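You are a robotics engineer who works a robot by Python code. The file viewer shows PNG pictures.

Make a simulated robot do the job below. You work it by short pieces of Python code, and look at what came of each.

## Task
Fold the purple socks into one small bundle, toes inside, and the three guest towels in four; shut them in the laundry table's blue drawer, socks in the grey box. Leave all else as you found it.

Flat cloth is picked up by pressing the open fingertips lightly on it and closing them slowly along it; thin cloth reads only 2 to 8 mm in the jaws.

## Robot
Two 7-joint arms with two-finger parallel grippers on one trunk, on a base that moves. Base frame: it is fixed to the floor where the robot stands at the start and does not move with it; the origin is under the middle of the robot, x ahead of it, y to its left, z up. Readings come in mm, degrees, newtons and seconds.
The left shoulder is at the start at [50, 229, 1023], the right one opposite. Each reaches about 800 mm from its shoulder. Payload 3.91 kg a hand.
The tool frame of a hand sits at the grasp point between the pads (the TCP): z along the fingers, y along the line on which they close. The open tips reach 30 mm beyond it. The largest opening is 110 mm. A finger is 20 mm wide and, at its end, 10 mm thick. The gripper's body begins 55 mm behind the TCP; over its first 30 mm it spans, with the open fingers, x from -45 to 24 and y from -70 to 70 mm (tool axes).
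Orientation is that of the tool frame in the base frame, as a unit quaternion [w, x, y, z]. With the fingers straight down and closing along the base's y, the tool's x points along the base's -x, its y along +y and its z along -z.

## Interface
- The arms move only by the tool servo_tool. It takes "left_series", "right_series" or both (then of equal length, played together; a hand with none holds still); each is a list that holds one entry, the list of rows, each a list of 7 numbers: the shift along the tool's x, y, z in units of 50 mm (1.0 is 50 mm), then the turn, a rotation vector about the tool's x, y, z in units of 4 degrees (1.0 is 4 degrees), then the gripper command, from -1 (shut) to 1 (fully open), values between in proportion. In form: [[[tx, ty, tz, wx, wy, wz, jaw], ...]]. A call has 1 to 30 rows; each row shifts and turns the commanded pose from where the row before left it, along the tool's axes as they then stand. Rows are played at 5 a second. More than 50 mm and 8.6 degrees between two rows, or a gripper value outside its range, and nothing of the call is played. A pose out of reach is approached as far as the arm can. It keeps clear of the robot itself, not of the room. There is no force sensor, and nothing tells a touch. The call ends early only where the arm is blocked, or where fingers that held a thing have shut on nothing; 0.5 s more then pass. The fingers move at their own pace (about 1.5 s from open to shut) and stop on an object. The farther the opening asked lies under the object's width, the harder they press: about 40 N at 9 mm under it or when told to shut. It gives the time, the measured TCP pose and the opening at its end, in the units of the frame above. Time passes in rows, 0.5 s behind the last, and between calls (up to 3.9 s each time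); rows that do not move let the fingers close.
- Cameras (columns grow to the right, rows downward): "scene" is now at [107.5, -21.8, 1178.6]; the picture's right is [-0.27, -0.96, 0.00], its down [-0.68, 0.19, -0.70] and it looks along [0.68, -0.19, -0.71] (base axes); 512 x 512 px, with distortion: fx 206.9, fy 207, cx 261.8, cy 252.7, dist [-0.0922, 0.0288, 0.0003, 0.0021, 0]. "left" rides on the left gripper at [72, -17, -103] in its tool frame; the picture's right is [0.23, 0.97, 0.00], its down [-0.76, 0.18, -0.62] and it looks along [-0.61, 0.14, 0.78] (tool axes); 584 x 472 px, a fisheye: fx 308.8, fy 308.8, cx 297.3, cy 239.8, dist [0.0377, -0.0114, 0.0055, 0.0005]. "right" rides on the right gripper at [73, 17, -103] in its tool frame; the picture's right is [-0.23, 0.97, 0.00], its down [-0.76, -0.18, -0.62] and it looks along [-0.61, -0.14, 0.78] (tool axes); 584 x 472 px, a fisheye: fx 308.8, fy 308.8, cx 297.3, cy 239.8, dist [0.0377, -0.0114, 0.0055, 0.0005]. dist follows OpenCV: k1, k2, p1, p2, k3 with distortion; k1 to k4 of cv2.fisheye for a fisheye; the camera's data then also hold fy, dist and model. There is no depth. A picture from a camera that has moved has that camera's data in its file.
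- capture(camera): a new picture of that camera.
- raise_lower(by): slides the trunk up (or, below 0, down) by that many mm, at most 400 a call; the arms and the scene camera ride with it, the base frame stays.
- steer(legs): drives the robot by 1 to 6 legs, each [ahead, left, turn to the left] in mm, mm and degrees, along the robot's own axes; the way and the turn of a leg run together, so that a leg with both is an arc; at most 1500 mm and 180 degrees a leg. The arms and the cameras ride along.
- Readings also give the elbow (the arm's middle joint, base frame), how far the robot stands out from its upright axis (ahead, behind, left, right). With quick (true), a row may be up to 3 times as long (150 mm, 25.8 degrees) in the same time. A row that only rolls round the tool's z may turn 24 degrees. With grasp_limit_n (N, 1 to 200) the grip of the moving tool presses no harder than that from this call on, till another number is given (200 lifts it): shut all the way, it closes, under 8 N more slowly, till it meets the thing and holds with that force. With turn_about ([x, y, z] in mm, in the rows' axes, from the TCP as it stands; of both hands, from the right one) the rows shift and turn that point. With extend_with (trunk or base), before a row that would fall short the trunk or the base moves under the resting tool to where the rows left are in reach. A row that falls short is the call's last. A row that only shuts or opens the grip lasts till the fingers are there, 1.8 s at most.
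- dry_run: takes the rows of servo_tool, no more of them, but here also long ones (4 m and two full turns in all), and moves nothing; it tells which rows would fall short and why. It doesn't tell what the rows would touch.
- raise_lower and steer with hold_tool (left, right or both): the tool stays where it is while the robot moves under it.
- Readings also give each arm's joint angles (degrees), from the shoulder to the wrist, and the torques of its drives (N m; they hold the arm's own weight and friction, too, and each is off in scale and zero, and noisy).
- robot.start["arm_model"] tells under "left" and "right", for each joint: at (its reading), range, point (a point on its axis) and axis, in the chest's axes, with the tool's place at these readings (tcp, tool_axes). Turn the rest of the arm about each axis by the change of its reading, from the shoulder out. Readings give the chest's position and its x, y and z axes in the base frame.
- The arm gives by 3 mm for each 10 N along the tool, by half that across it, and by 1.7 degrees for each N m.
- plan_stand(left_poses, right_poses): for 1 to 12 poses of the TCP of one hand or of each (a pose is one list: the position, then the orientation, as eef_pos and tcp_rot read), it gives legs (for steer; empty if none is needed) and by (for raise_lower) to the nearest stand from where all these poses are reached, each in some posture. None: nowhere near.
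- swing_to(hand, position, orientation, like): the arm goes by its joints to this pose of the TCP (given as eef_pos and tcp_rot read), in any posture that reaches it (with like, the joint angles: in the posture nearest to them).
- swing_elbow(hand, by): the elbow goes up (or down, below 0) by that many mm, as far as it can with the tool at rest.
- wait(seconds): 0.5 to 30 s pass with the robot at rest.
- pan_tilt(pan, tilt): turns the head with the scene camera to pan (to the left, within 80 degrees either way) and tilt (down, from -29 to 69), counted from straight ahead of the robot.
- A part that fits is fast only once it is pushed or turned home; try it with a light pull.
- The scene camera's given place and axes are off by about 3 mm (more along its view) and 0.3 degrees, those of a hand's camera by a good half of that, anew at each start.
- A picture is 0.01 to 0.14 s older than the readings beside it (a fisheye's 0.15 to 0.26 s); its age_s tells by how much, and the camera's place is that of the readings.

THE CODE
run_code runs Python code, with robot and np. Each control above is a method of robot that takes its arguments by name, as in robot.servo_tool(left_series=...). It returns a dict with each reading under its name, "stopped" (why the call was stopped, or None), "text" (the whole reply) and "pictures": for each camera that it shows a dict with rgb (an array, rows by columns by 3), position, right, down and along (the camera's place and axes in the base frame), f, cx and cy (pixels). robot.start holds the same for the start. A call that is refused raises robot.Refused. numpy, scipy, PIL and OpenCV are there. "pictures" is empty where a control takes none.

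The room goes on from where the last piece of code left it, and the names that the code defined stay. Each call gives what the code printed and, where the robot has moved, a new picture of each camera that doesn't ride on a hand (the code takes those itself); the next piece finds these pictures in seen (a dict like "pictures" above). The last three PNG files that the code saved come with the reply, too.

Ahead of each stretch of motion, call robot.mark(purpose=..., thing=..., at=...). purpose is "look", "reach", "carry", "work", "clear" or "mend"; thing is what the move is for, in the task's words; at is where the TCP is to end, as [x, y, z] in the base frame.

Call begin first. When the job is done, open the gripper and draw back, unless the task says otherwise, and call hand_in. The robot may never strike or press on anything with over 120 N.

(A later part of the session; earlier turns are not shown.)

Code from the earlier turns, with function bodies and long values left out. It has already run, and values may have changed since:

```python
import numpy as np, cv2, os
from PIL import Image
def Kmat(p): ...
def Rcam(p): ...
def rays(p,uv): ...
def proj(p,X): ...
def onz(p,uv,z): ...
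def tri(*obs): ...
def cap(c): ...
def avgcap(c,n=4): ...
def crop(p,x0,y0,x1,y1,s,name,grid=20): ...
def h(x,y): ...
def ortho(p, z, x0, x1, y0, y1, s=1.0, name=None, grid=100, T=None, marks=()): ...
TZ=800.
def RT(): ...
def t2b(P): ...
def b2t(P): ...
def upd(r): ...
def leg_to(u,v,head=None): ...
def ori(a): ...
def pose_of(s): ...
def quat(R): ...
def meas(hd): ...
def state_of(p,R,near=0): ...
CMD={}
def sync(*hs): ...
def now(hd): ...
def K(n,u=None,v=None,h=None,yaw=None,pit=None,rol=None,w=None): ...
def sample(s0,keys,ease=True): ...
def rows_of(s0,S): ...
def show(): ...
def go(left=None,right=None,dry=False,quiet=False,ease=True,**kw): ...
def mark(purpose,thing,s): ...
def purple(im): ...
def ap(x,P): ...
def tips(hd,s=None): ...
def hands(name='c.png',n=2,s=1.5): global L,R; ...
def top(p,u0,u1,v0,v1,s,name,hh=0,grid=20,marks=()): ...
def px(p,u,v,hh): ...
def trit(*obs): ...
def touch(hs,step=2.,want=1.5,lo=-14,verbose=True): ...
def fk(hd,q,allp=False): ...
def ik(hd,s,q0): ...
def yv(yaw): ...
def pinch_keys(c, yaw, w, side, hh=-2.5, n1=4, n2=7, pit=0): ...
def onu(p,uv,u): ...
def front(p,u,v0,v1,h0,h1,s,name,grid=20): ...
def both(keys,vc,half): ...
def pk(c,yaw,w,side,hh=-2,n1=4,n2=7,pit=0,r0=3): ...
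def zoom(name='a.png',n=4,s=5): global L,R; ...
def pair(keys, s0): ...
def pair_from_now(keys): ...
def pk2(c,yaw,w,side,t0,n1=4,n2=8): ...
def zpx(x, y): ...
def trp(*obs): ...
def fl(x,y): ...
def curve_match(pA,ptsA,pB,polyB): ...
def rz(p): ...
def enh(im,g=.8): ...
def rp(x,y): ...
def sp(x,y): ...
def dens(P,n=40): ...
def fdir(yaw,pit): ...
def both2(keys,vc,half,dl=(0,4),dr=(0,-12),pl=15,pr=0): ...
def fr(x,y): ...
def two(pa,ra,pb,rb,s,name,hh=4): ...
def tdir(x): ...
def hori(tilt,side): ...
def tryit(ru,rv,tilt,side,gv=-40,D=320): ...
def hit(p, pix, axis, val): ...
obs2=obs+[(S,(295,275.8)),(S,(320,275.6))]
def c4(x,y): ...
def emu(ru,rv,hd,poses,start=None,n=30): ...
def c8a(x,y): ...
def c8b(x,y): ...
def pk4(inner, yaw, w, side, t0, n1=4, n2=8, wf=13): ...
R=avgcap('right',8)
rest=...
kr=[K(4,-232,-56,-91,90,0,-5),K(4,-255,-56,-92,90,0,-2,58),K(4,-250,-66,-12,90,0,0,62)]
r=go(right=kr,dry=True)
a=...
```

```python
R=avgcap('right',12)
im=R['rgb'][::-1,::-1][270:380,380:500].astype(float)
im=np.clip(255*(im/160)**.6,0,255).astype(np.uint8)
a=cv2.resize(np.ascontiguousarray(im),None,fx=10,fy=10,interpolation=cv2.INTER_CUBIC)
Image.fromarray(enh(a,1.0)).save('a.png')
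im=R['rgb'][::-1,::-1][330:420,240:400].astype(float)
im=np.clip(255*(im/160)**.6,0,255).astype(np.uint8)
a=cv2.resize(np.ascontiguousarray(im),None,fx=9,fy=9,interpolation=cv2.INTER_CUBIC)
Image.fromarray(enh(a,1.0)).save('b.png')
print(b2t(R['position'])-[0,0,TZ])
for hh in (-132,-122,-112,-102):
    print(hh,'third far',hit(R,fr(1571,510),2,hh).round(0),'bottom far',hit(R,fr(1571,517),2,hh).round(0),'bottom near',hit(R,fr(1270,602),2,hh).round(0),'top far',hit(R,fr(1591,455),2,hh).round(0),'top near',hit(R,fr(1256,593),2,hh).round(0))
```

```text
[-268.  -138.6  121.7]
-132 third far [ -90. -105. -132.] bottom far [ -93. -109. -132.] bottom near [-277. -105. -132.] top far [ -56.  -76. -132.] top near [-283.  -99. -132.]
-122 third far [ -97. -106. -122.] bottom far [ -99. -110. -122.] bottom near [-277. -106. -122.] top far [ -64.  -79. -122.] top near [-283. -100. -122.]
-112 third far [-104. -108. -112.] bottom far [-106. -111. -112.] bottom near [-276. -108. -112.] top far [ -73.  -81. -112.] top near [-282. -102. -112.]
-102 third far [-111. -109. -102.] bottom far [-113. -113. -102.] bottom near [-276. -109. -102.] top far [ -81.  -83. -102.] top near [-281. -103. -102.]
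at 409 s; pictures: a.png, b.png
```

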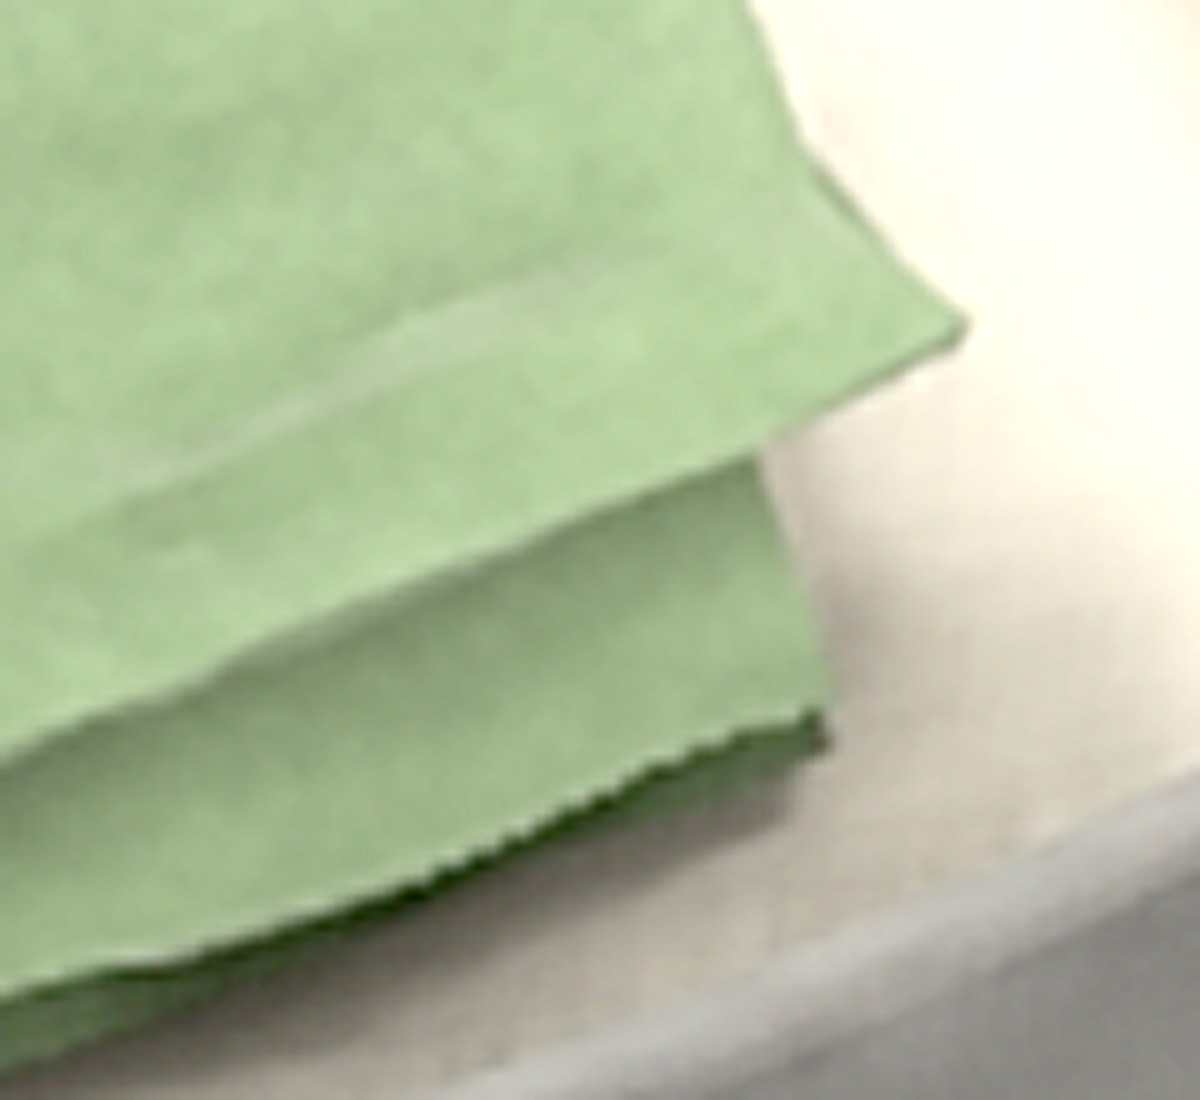

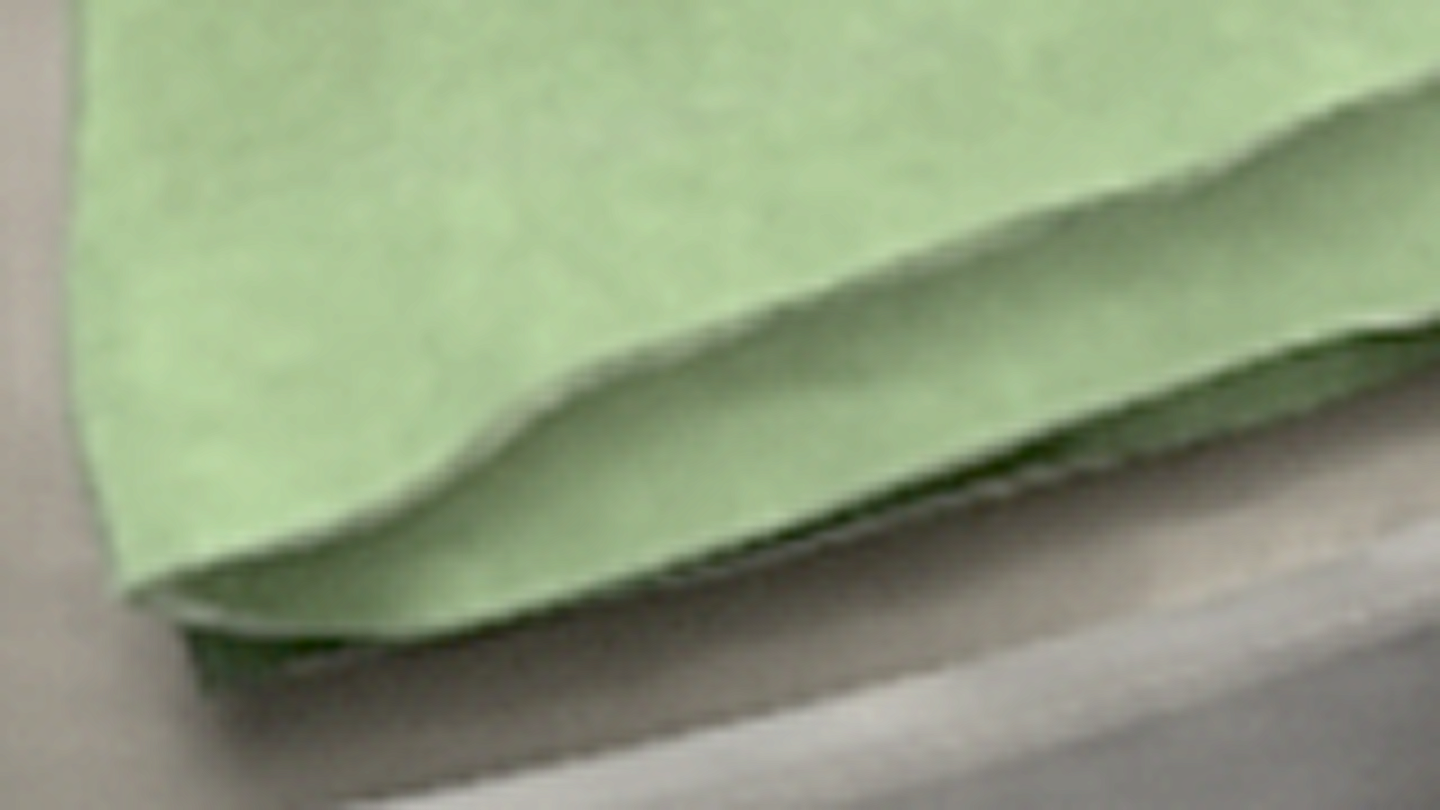

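```python
R2=R
def hori_l(tilt,side):
    a,d=hori(tilt,side); return np.array([-a[0],a[1],-a[2]]),d*[1,-1,1]
for vv,tilt,side in ((230,52,10),(260,52,10),(230,52,25),(290,50,15)):
    A,d=hori_l(tilt,side)
    kl=[K(6,-345,vv+25,15,*((A+[-90,0,0])/2),20),K(5,-345,vv,-85,*A,0)]
    rest=[K(14,-8,vv,-85),K(4,-90,vv+10,-40)]
    r=robot.dry_run(left_series=[rows_of(CMD['left'],sample(CMD['left'],kl+rest)).tolist()]); print(vv,tilt,side,A.round(0),r['text'][:200])
```

```text
230 52 10 [-98.   6.  52.] left hand would fall short: row 4, 5, 6 (row 4: joint 4 at its end (1 is at the shoulder); short by 18.0 mm and 3.0 degrees; another posture of the arm reaches the last pose; with extend_with the robo
260 52 10 [-98.   6.  52.] every row is in reach
230 52 25 [-110.   15.   55.] left hand would fall short: row 5 (row 5: joint 4 at its end (1 is at the shoulder); short by 24.0 mm and 6.0 degrees; another posture of the arm reaches the last pose; with extend_with the robot look
290 50 15 [-102.   10.   51.] every row is in reach
at 409 s; pictures: scene
```

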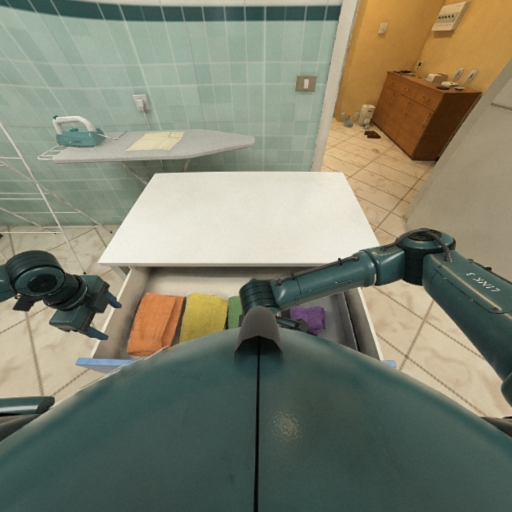

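```python
kr=[K(8,-195,-270,60,90,0,0,70)]
r=go(right=kr,dry=True)
if 'every row' in r['text']:
    mark('clear','green towel',[-195,-270,60,90,0,0])
    go(right=kr)
    hands(n=8); S=avgcap('scene',10)
    crop(S,110,260,360,380,6,'a.png')
    a=cv2.resize(np.ascontiguousarray(R['rgb'][::-1,::-1][170:440,150:450]),None,fx=4,fy=4,interpolation=cv2.INTER_CUBIC)
    Image.fromarray(enh(a,.7)).save('b.png')
```

```text
right rows 8 max step 35.3 mm 0.0 deg
every row is in reach
left cmd [-235.  310.   50.  -90.    0.    0.   70.] now [-234.8  310.3   49.9  -89.9    0.3    0.    70.4] 
    q [82.7, 91.6, -109.7, 126.9, 73.4, -68.3, -51.6] tq [4.52, 1.34, 4.66, 1.41, -0.03, 0.01, -0.06]
right cmd [-195. -270.   60.   90.    0.    0.   70.] now [-193.9 -270.8   59.9   90.1   -0.2    0.1   71. ] 
    q [79.2, 56.1, -102.6, 128.1, 71.6, -77.3, -15.3] tq [13.24, 0.38, 4.88, 1.79, -0.11, -0.26, -0.05]
t 410.9 chest [-522.9  -70.6 1193.1]
at 411 s; pictures: scene, c.png, a.png, b.png
```

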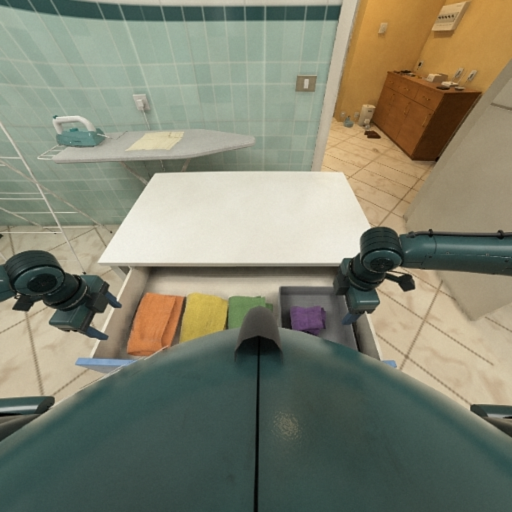

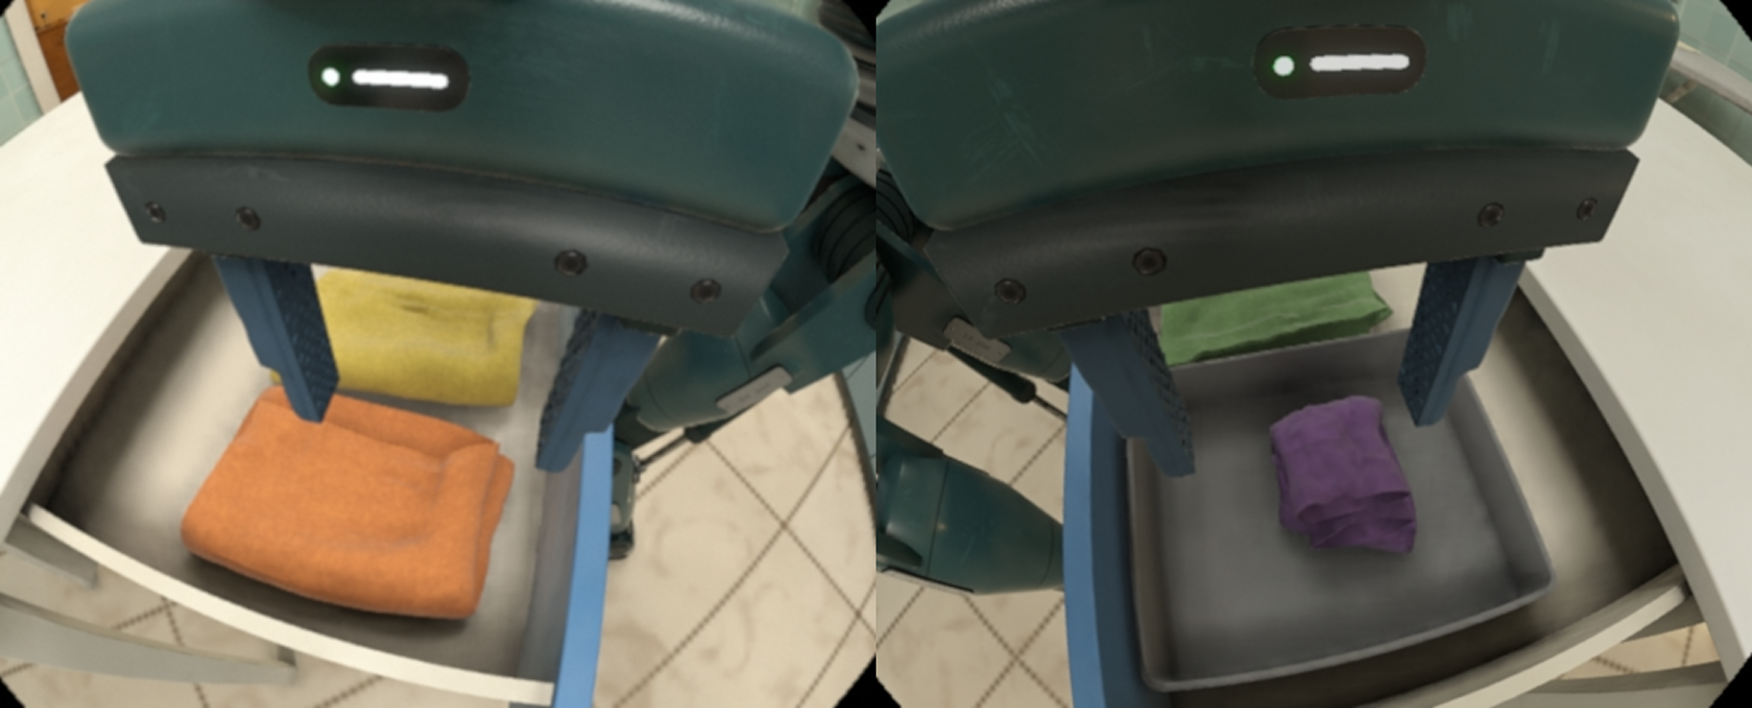

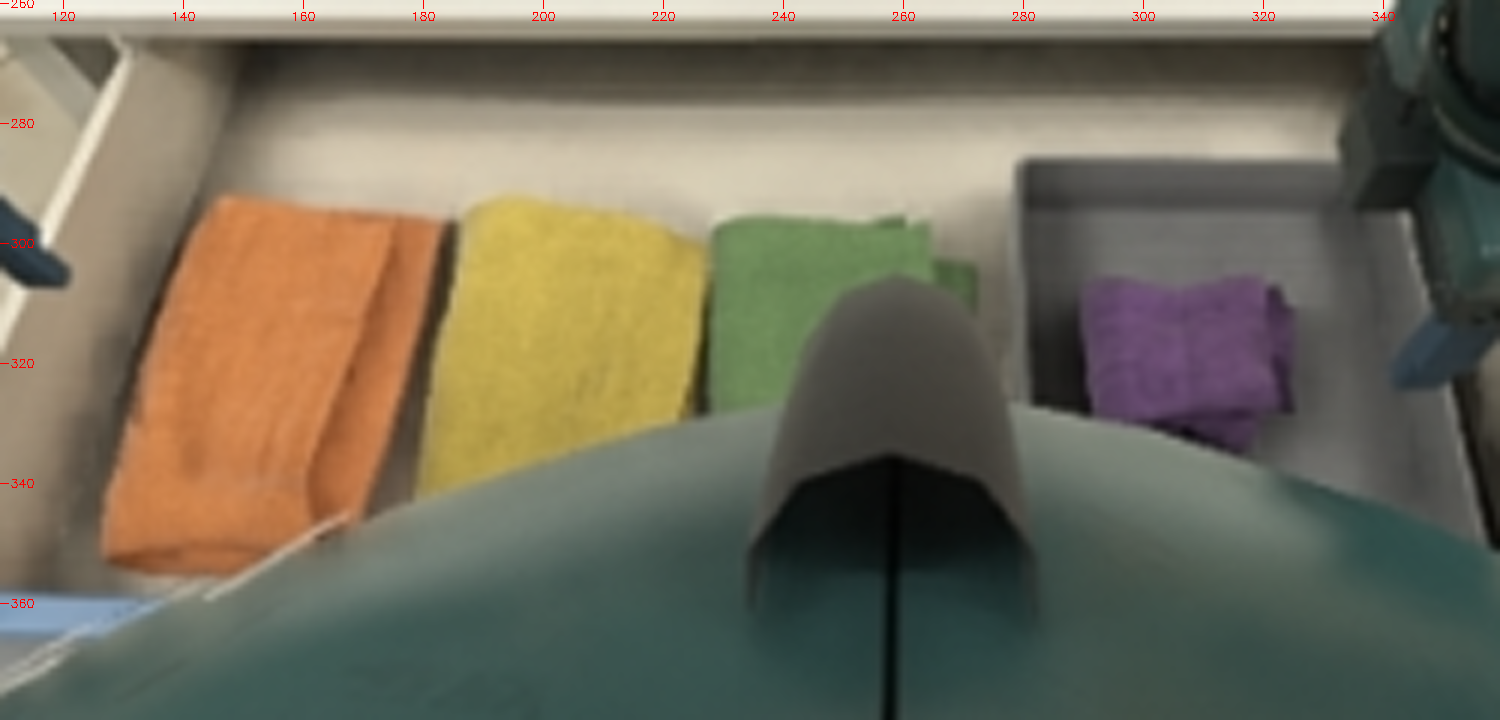

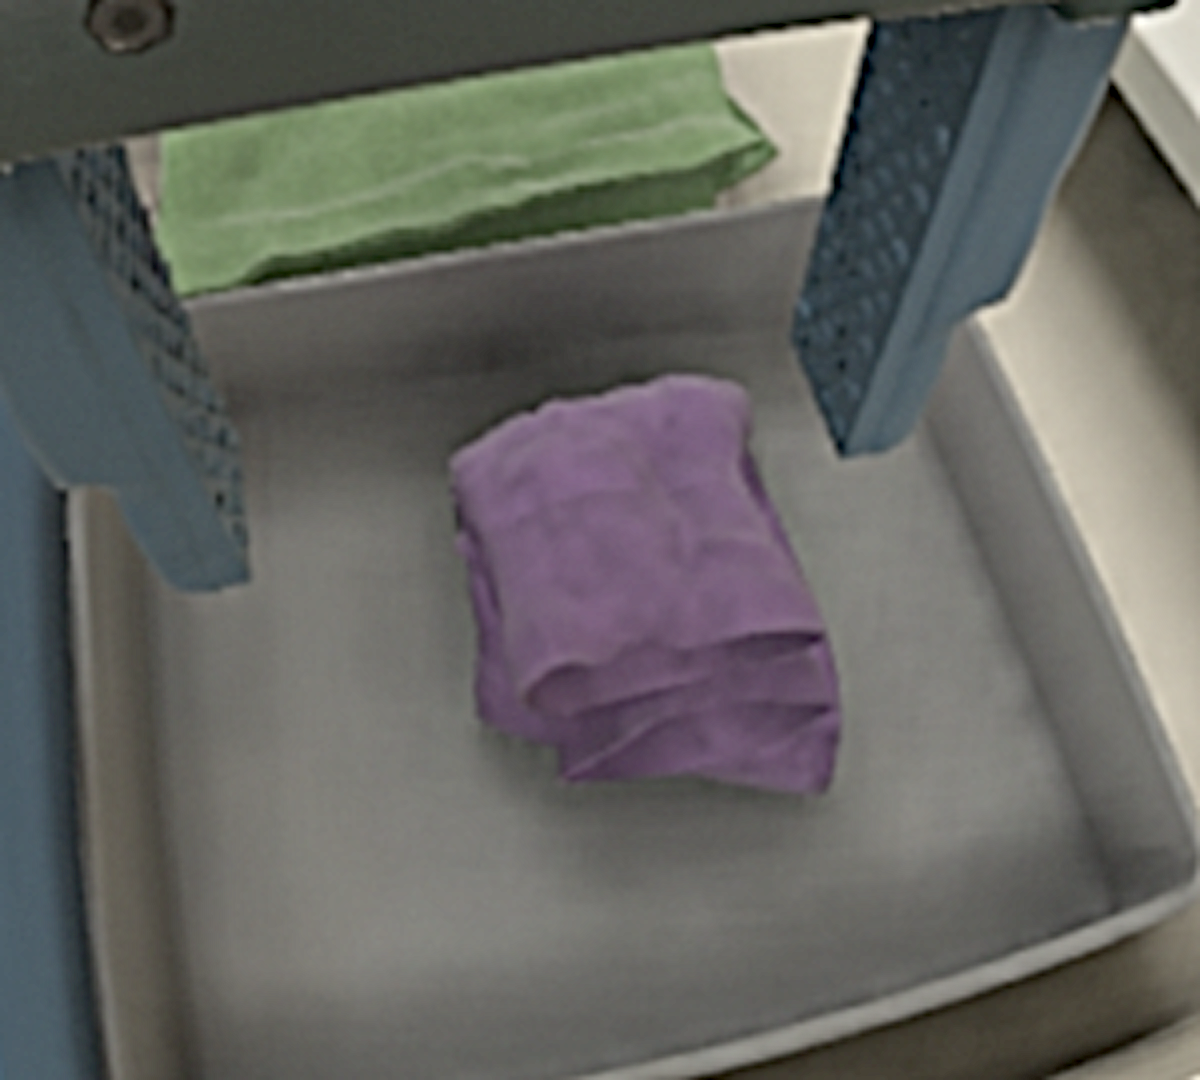

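```python
A,d=hori_l(52,10); vv=270
kl=[K(7,-346,vv+25,14,*((A+[-90,0,0])/2),24),K(5,-345,vv,-84,*A,0),K(3,-324,vv,-85),K(16,-36,vv,-85)]
r=go(left=kl,dry=True)
if 'every row' in r['text']:
    SL=sample(CMD['left'],kl); print(SL[:18].round(0))
    mark('reach','blue drawer face',[-345,vv,-84,*A])
    go(left=SL[:12],quiet=True)
    mark('work','blue drawer: push it shut',[-10,vv,-85,*A])
    go(left=SL[12:])
    hands(n=3); S=avgcap('scene',4)
    crop(S,90,230,400,330,5,'a.png')
```

```text
left rows 31 max step 29.9 mm 6.9 deg
every row is in reach
[[-247.  309.   47.  -90.    0.    2.   63.]
 [-265.  307.   44.  -91.    1.    5.   57.]
 [-286.  305.   39.  -91.    1.    9.   50.]
 [-308.  303.   35.  -92.    2.   13.   44.]
 [-327.  301.   29.  -93.    2.   17.   37.]
 [-341.  298.   22.  -93.    3.   22.   31.]
 [-346.  295.   14.  -94.    3.   26.   24.]
 [-346.  290.   -1.  -95.    4.   32.   19.]
 [-346.  284.  -26.  -96.    5.   39.   14.]
 [-346.  277.  -53.  -97.    5.   45.   10.]
 [-345.  272.  -75.  -98.    6.   50.    5.]
 [-345.  270.  -84.  -98.    6.   52.    0.]
 [-341.  270.  -85.  -98.    6.   52.    0.]
 [-333.  270.  -85.  -98.    6.   52.    0.]
 [-324.  270.  -85.  -98.    6.   52.    0.]
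 [-313.  270.  -85.  -98.    6.   52.    0.]
 [-299.  270.  -85.  -98.    6.   52.    0.]
 [-283.  270.  -85.  -98.    6.   52.    0.]]
left cmd [-36.  270.  -85.  -97.9   6.1  52.4   0. ] now [-42.2 271.6 -85.6 -97.5   6.4  51.8   0. ] 
    q [50.4, 62.5, -108.0, 90.4, -45.2, -25.9, 48.0] tq [13.56, 3.22, 8.48, 0.25, -0.67, -1.51, -0.16]
right cmd [-195. -270.   60.   90.    0.    0.   70.] now [-194.4 -270.5   60.    90.1   -0.2   -0.    71. ] 
    q [80.4, 55.8, -104.1, 128.1, 71.7, -76.5, -14.9] tq [12.6, 1.03, 5.01, 1.63, -0.05, -0.19, -0.1]
t 419.9 chest [-523.8  -70.7 1193.7]
at 420 s; pictures: scene, c.png, a.png
```

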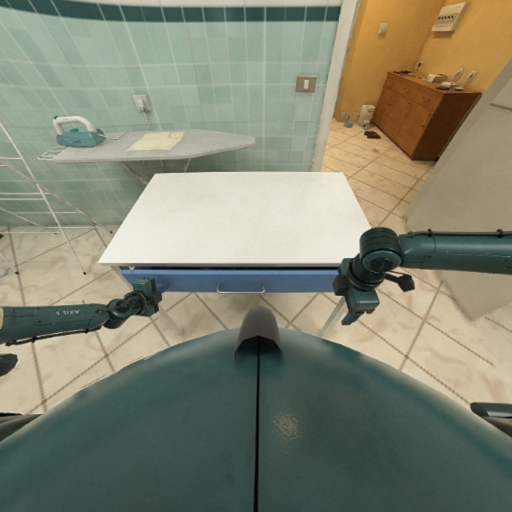

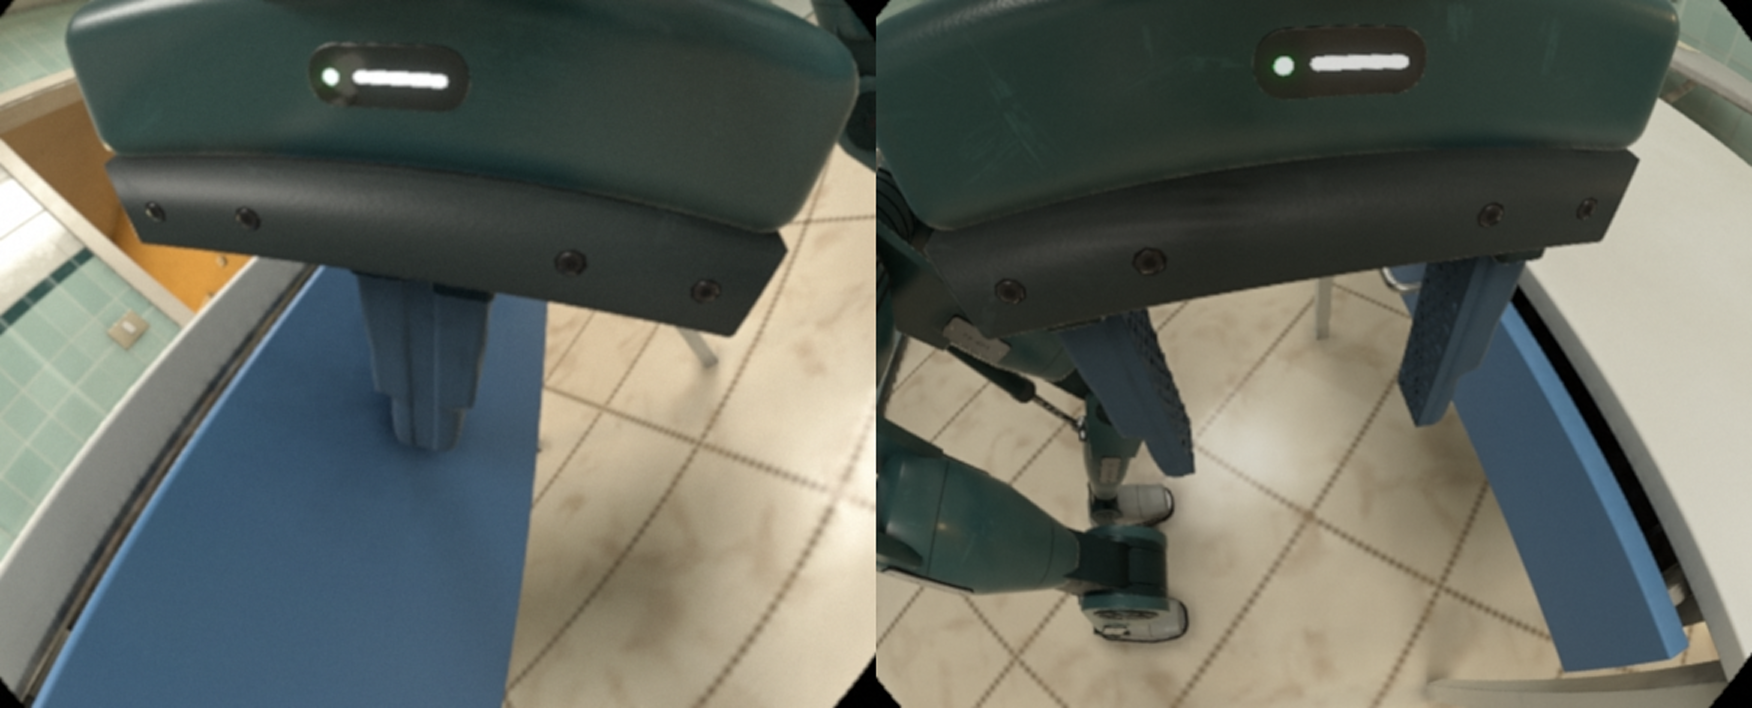

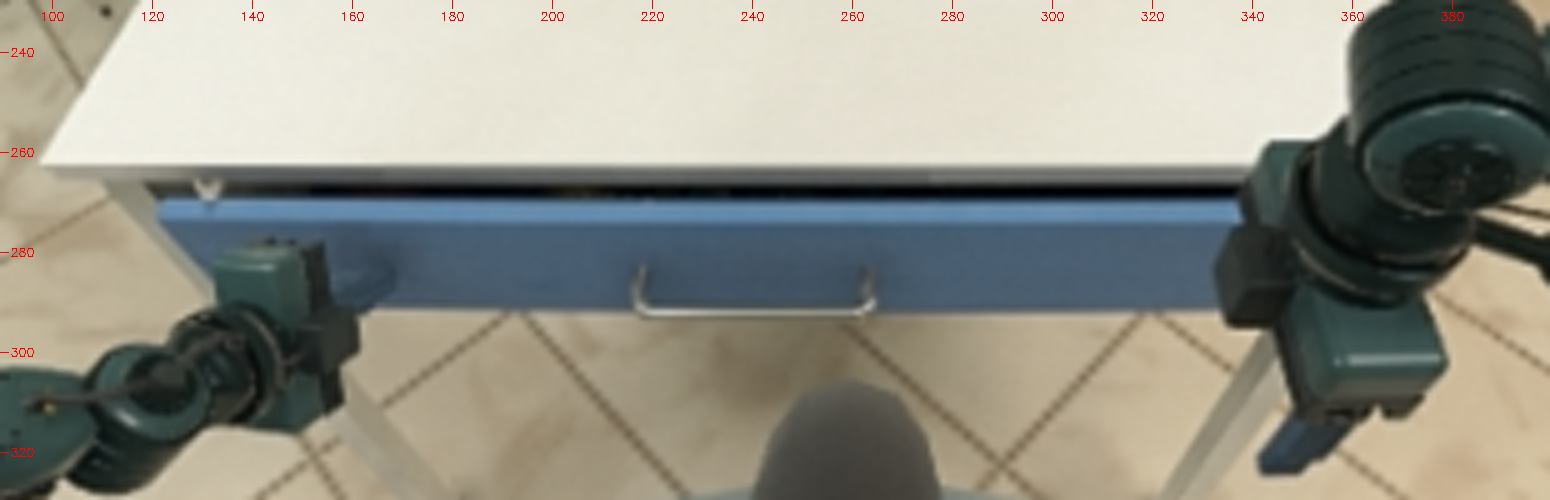

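```python
for n,u_ in ((5,-4),(2,0),(2,4)):
    go(left=[K(n,u_)],quiet=True)
    lag=CMD['left'][0]-now('left')[0]; print(u_,round(lag,1),now('left'))
    if lag>9.5: break
hands(n=3); S=avgcap('scene',6)
crop(S,90,230,400,330,5,'a.png')
```

```text
-4 10.2 [-14.2 271.7 -85.7 -97.8   6.4  51.7   0. ]
at 422 s; pictures: scene, c.png, a.png
```

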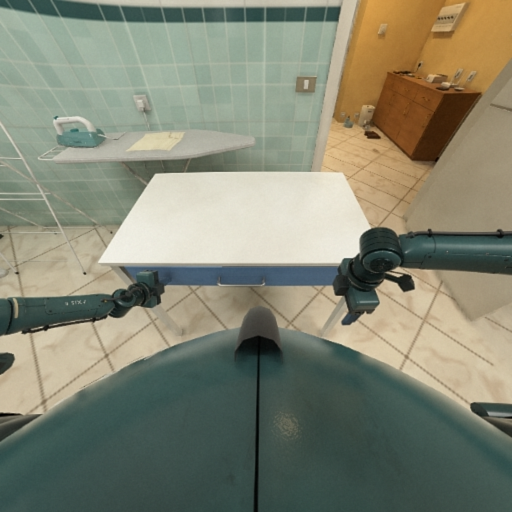

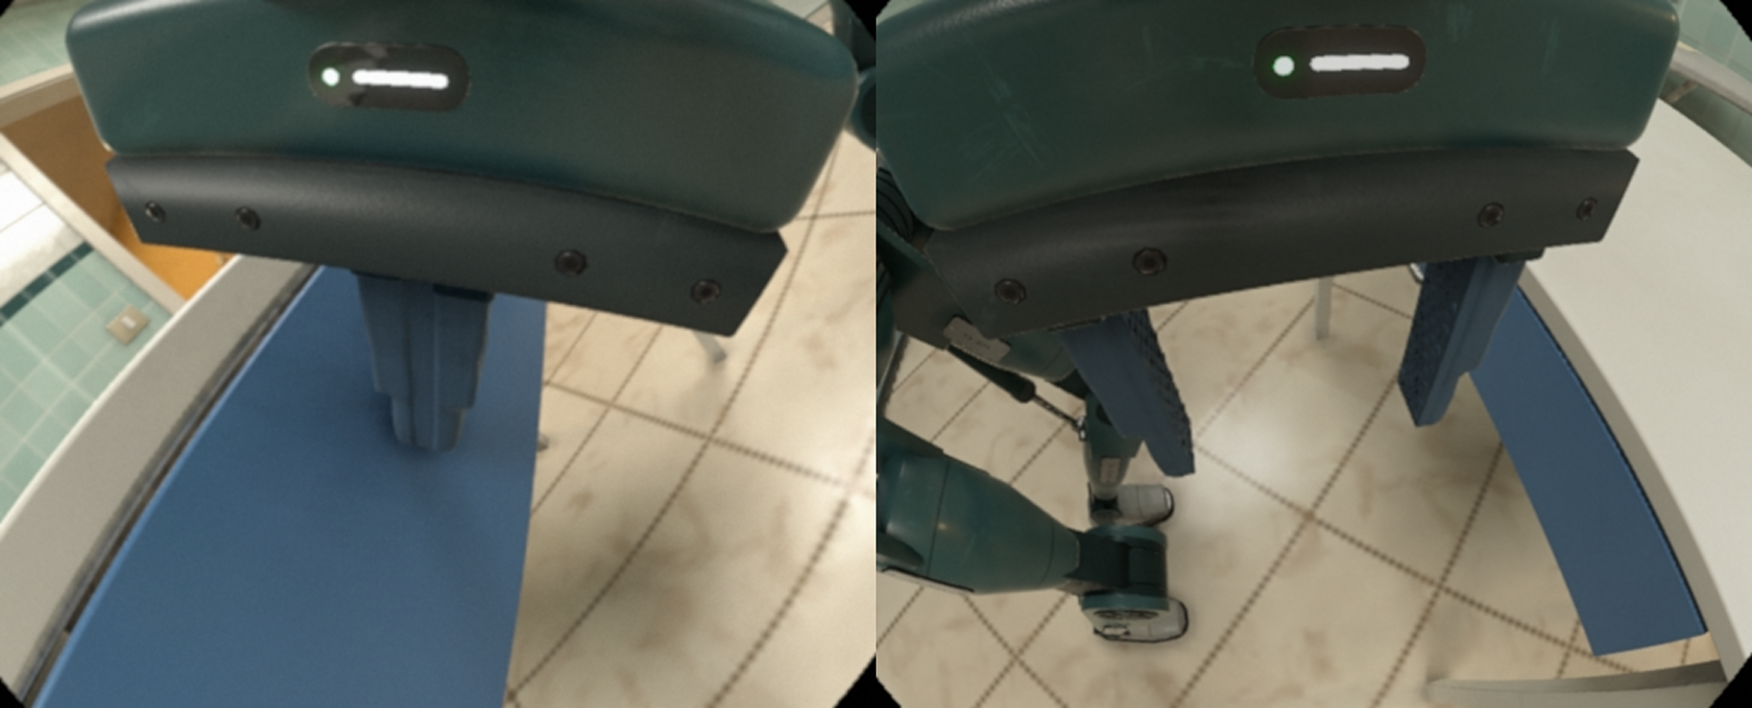

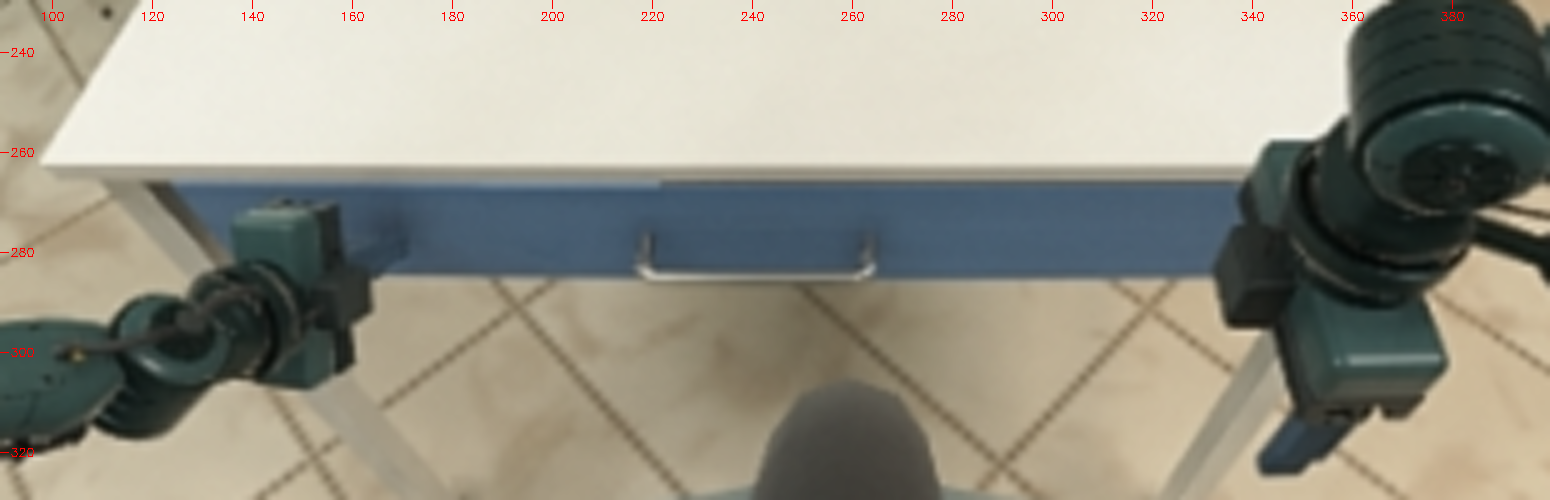

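```python
kl=[K(3,-55,272,-72,w=10),K(7,-190,285,10,-94,3,25,100)]
kr=[K(10,w=100)]
r=go(left=kl,right=kr,dry=True)
if 'every row' in r['text']:
    mark('clear','blue drawer',[-190,285,10,-94,3,25])
    go(left=kl,right=kr)
S=avgcap('scene',8)
crop(S,90,230,400,330,5,'a.png')
col=S['rgb'][278:292,232:250].astype(float).mean(axis=(1,2)); print(col.round(0))
print('bar now',hit(S,(240,284.7),2,-92),' bar at first',hit(obs2[-1][0],(320,275.6),2,-92))
Image.fromarray(cv2.resize(S['rgb'],None,fx=2,fy=2,interpolation=cv2.INTER_CUBIC)).save('b.png')
```

```text
left rows 10 max step 26.8 mm 5.5 deg
right rows 10 max step 0.0 mm 0.0 deg
every row is in reach
left cmd [-190.  285.   10.  -94.    3.   25.  100.] now [-189.7  285.1   10.2  -94.3    3.4   25.   100.1] 
    q [81.1, 91.3, -124.6, 128.1, 36.8, -38.0, -31.8] tq [3.2, 1.46, 3.99, 2.01, -0.35, 0.42, -0.01]
right cmd [-195. -270.   60.   90.    0.    0.  100.] now [-194.3 -270.5   59.7   90.1   -0.2   -0.   100.1] 
    q [80.3, 55.9, -104.1, 128.2, 71.6, -76.5, -14.9] tq [12.98, 1.3, 5.01, 1.8, -0.08, -0.18, -0.08]
t 424.8 chest [-523.1  -70.6 1193.3]
[ 83.  84.  84.  84.  83.  81.  96. 136.  98. 106. 114. 114. 114. 113.]
bar now [-33.1   6.3 -92. ]  bar at first [-31.  -38.6 -92. ]
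at 425 s; pictures: scene, a.png, b.png
```

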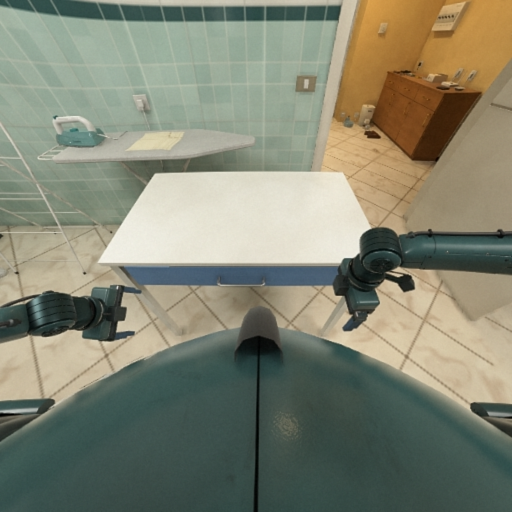

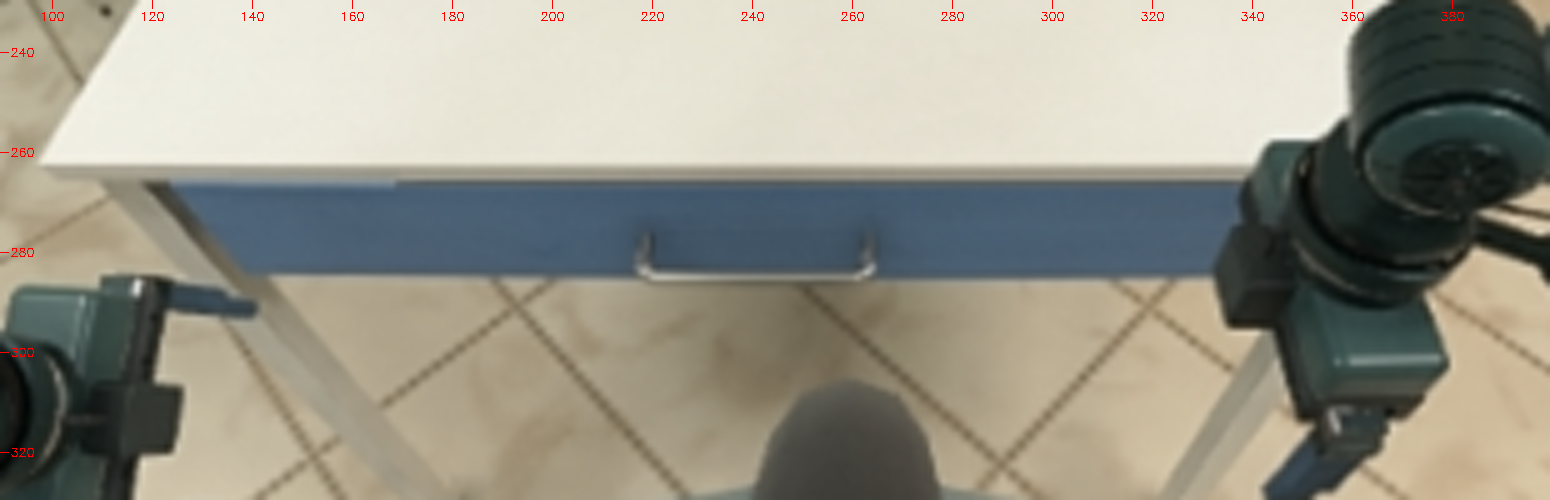

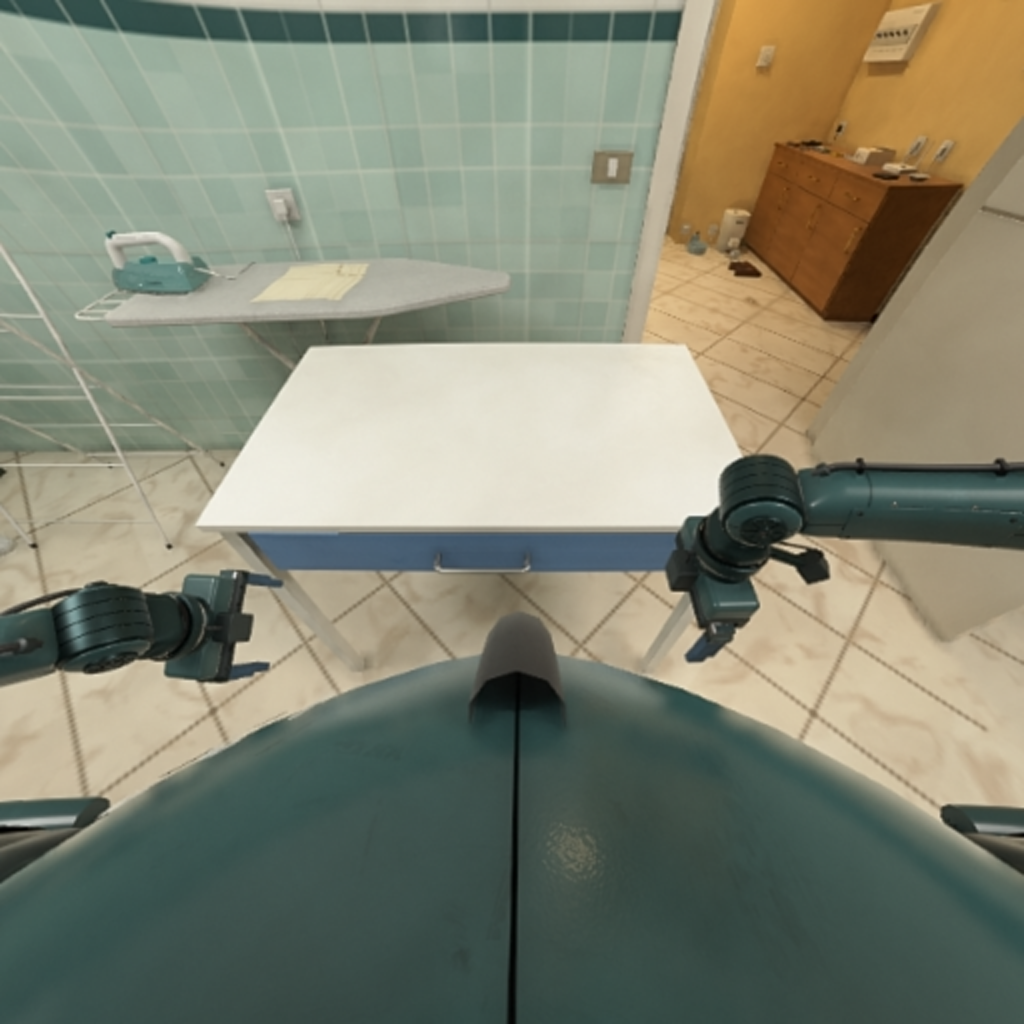

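Request:
hand_in()

```text
Handed in.
```

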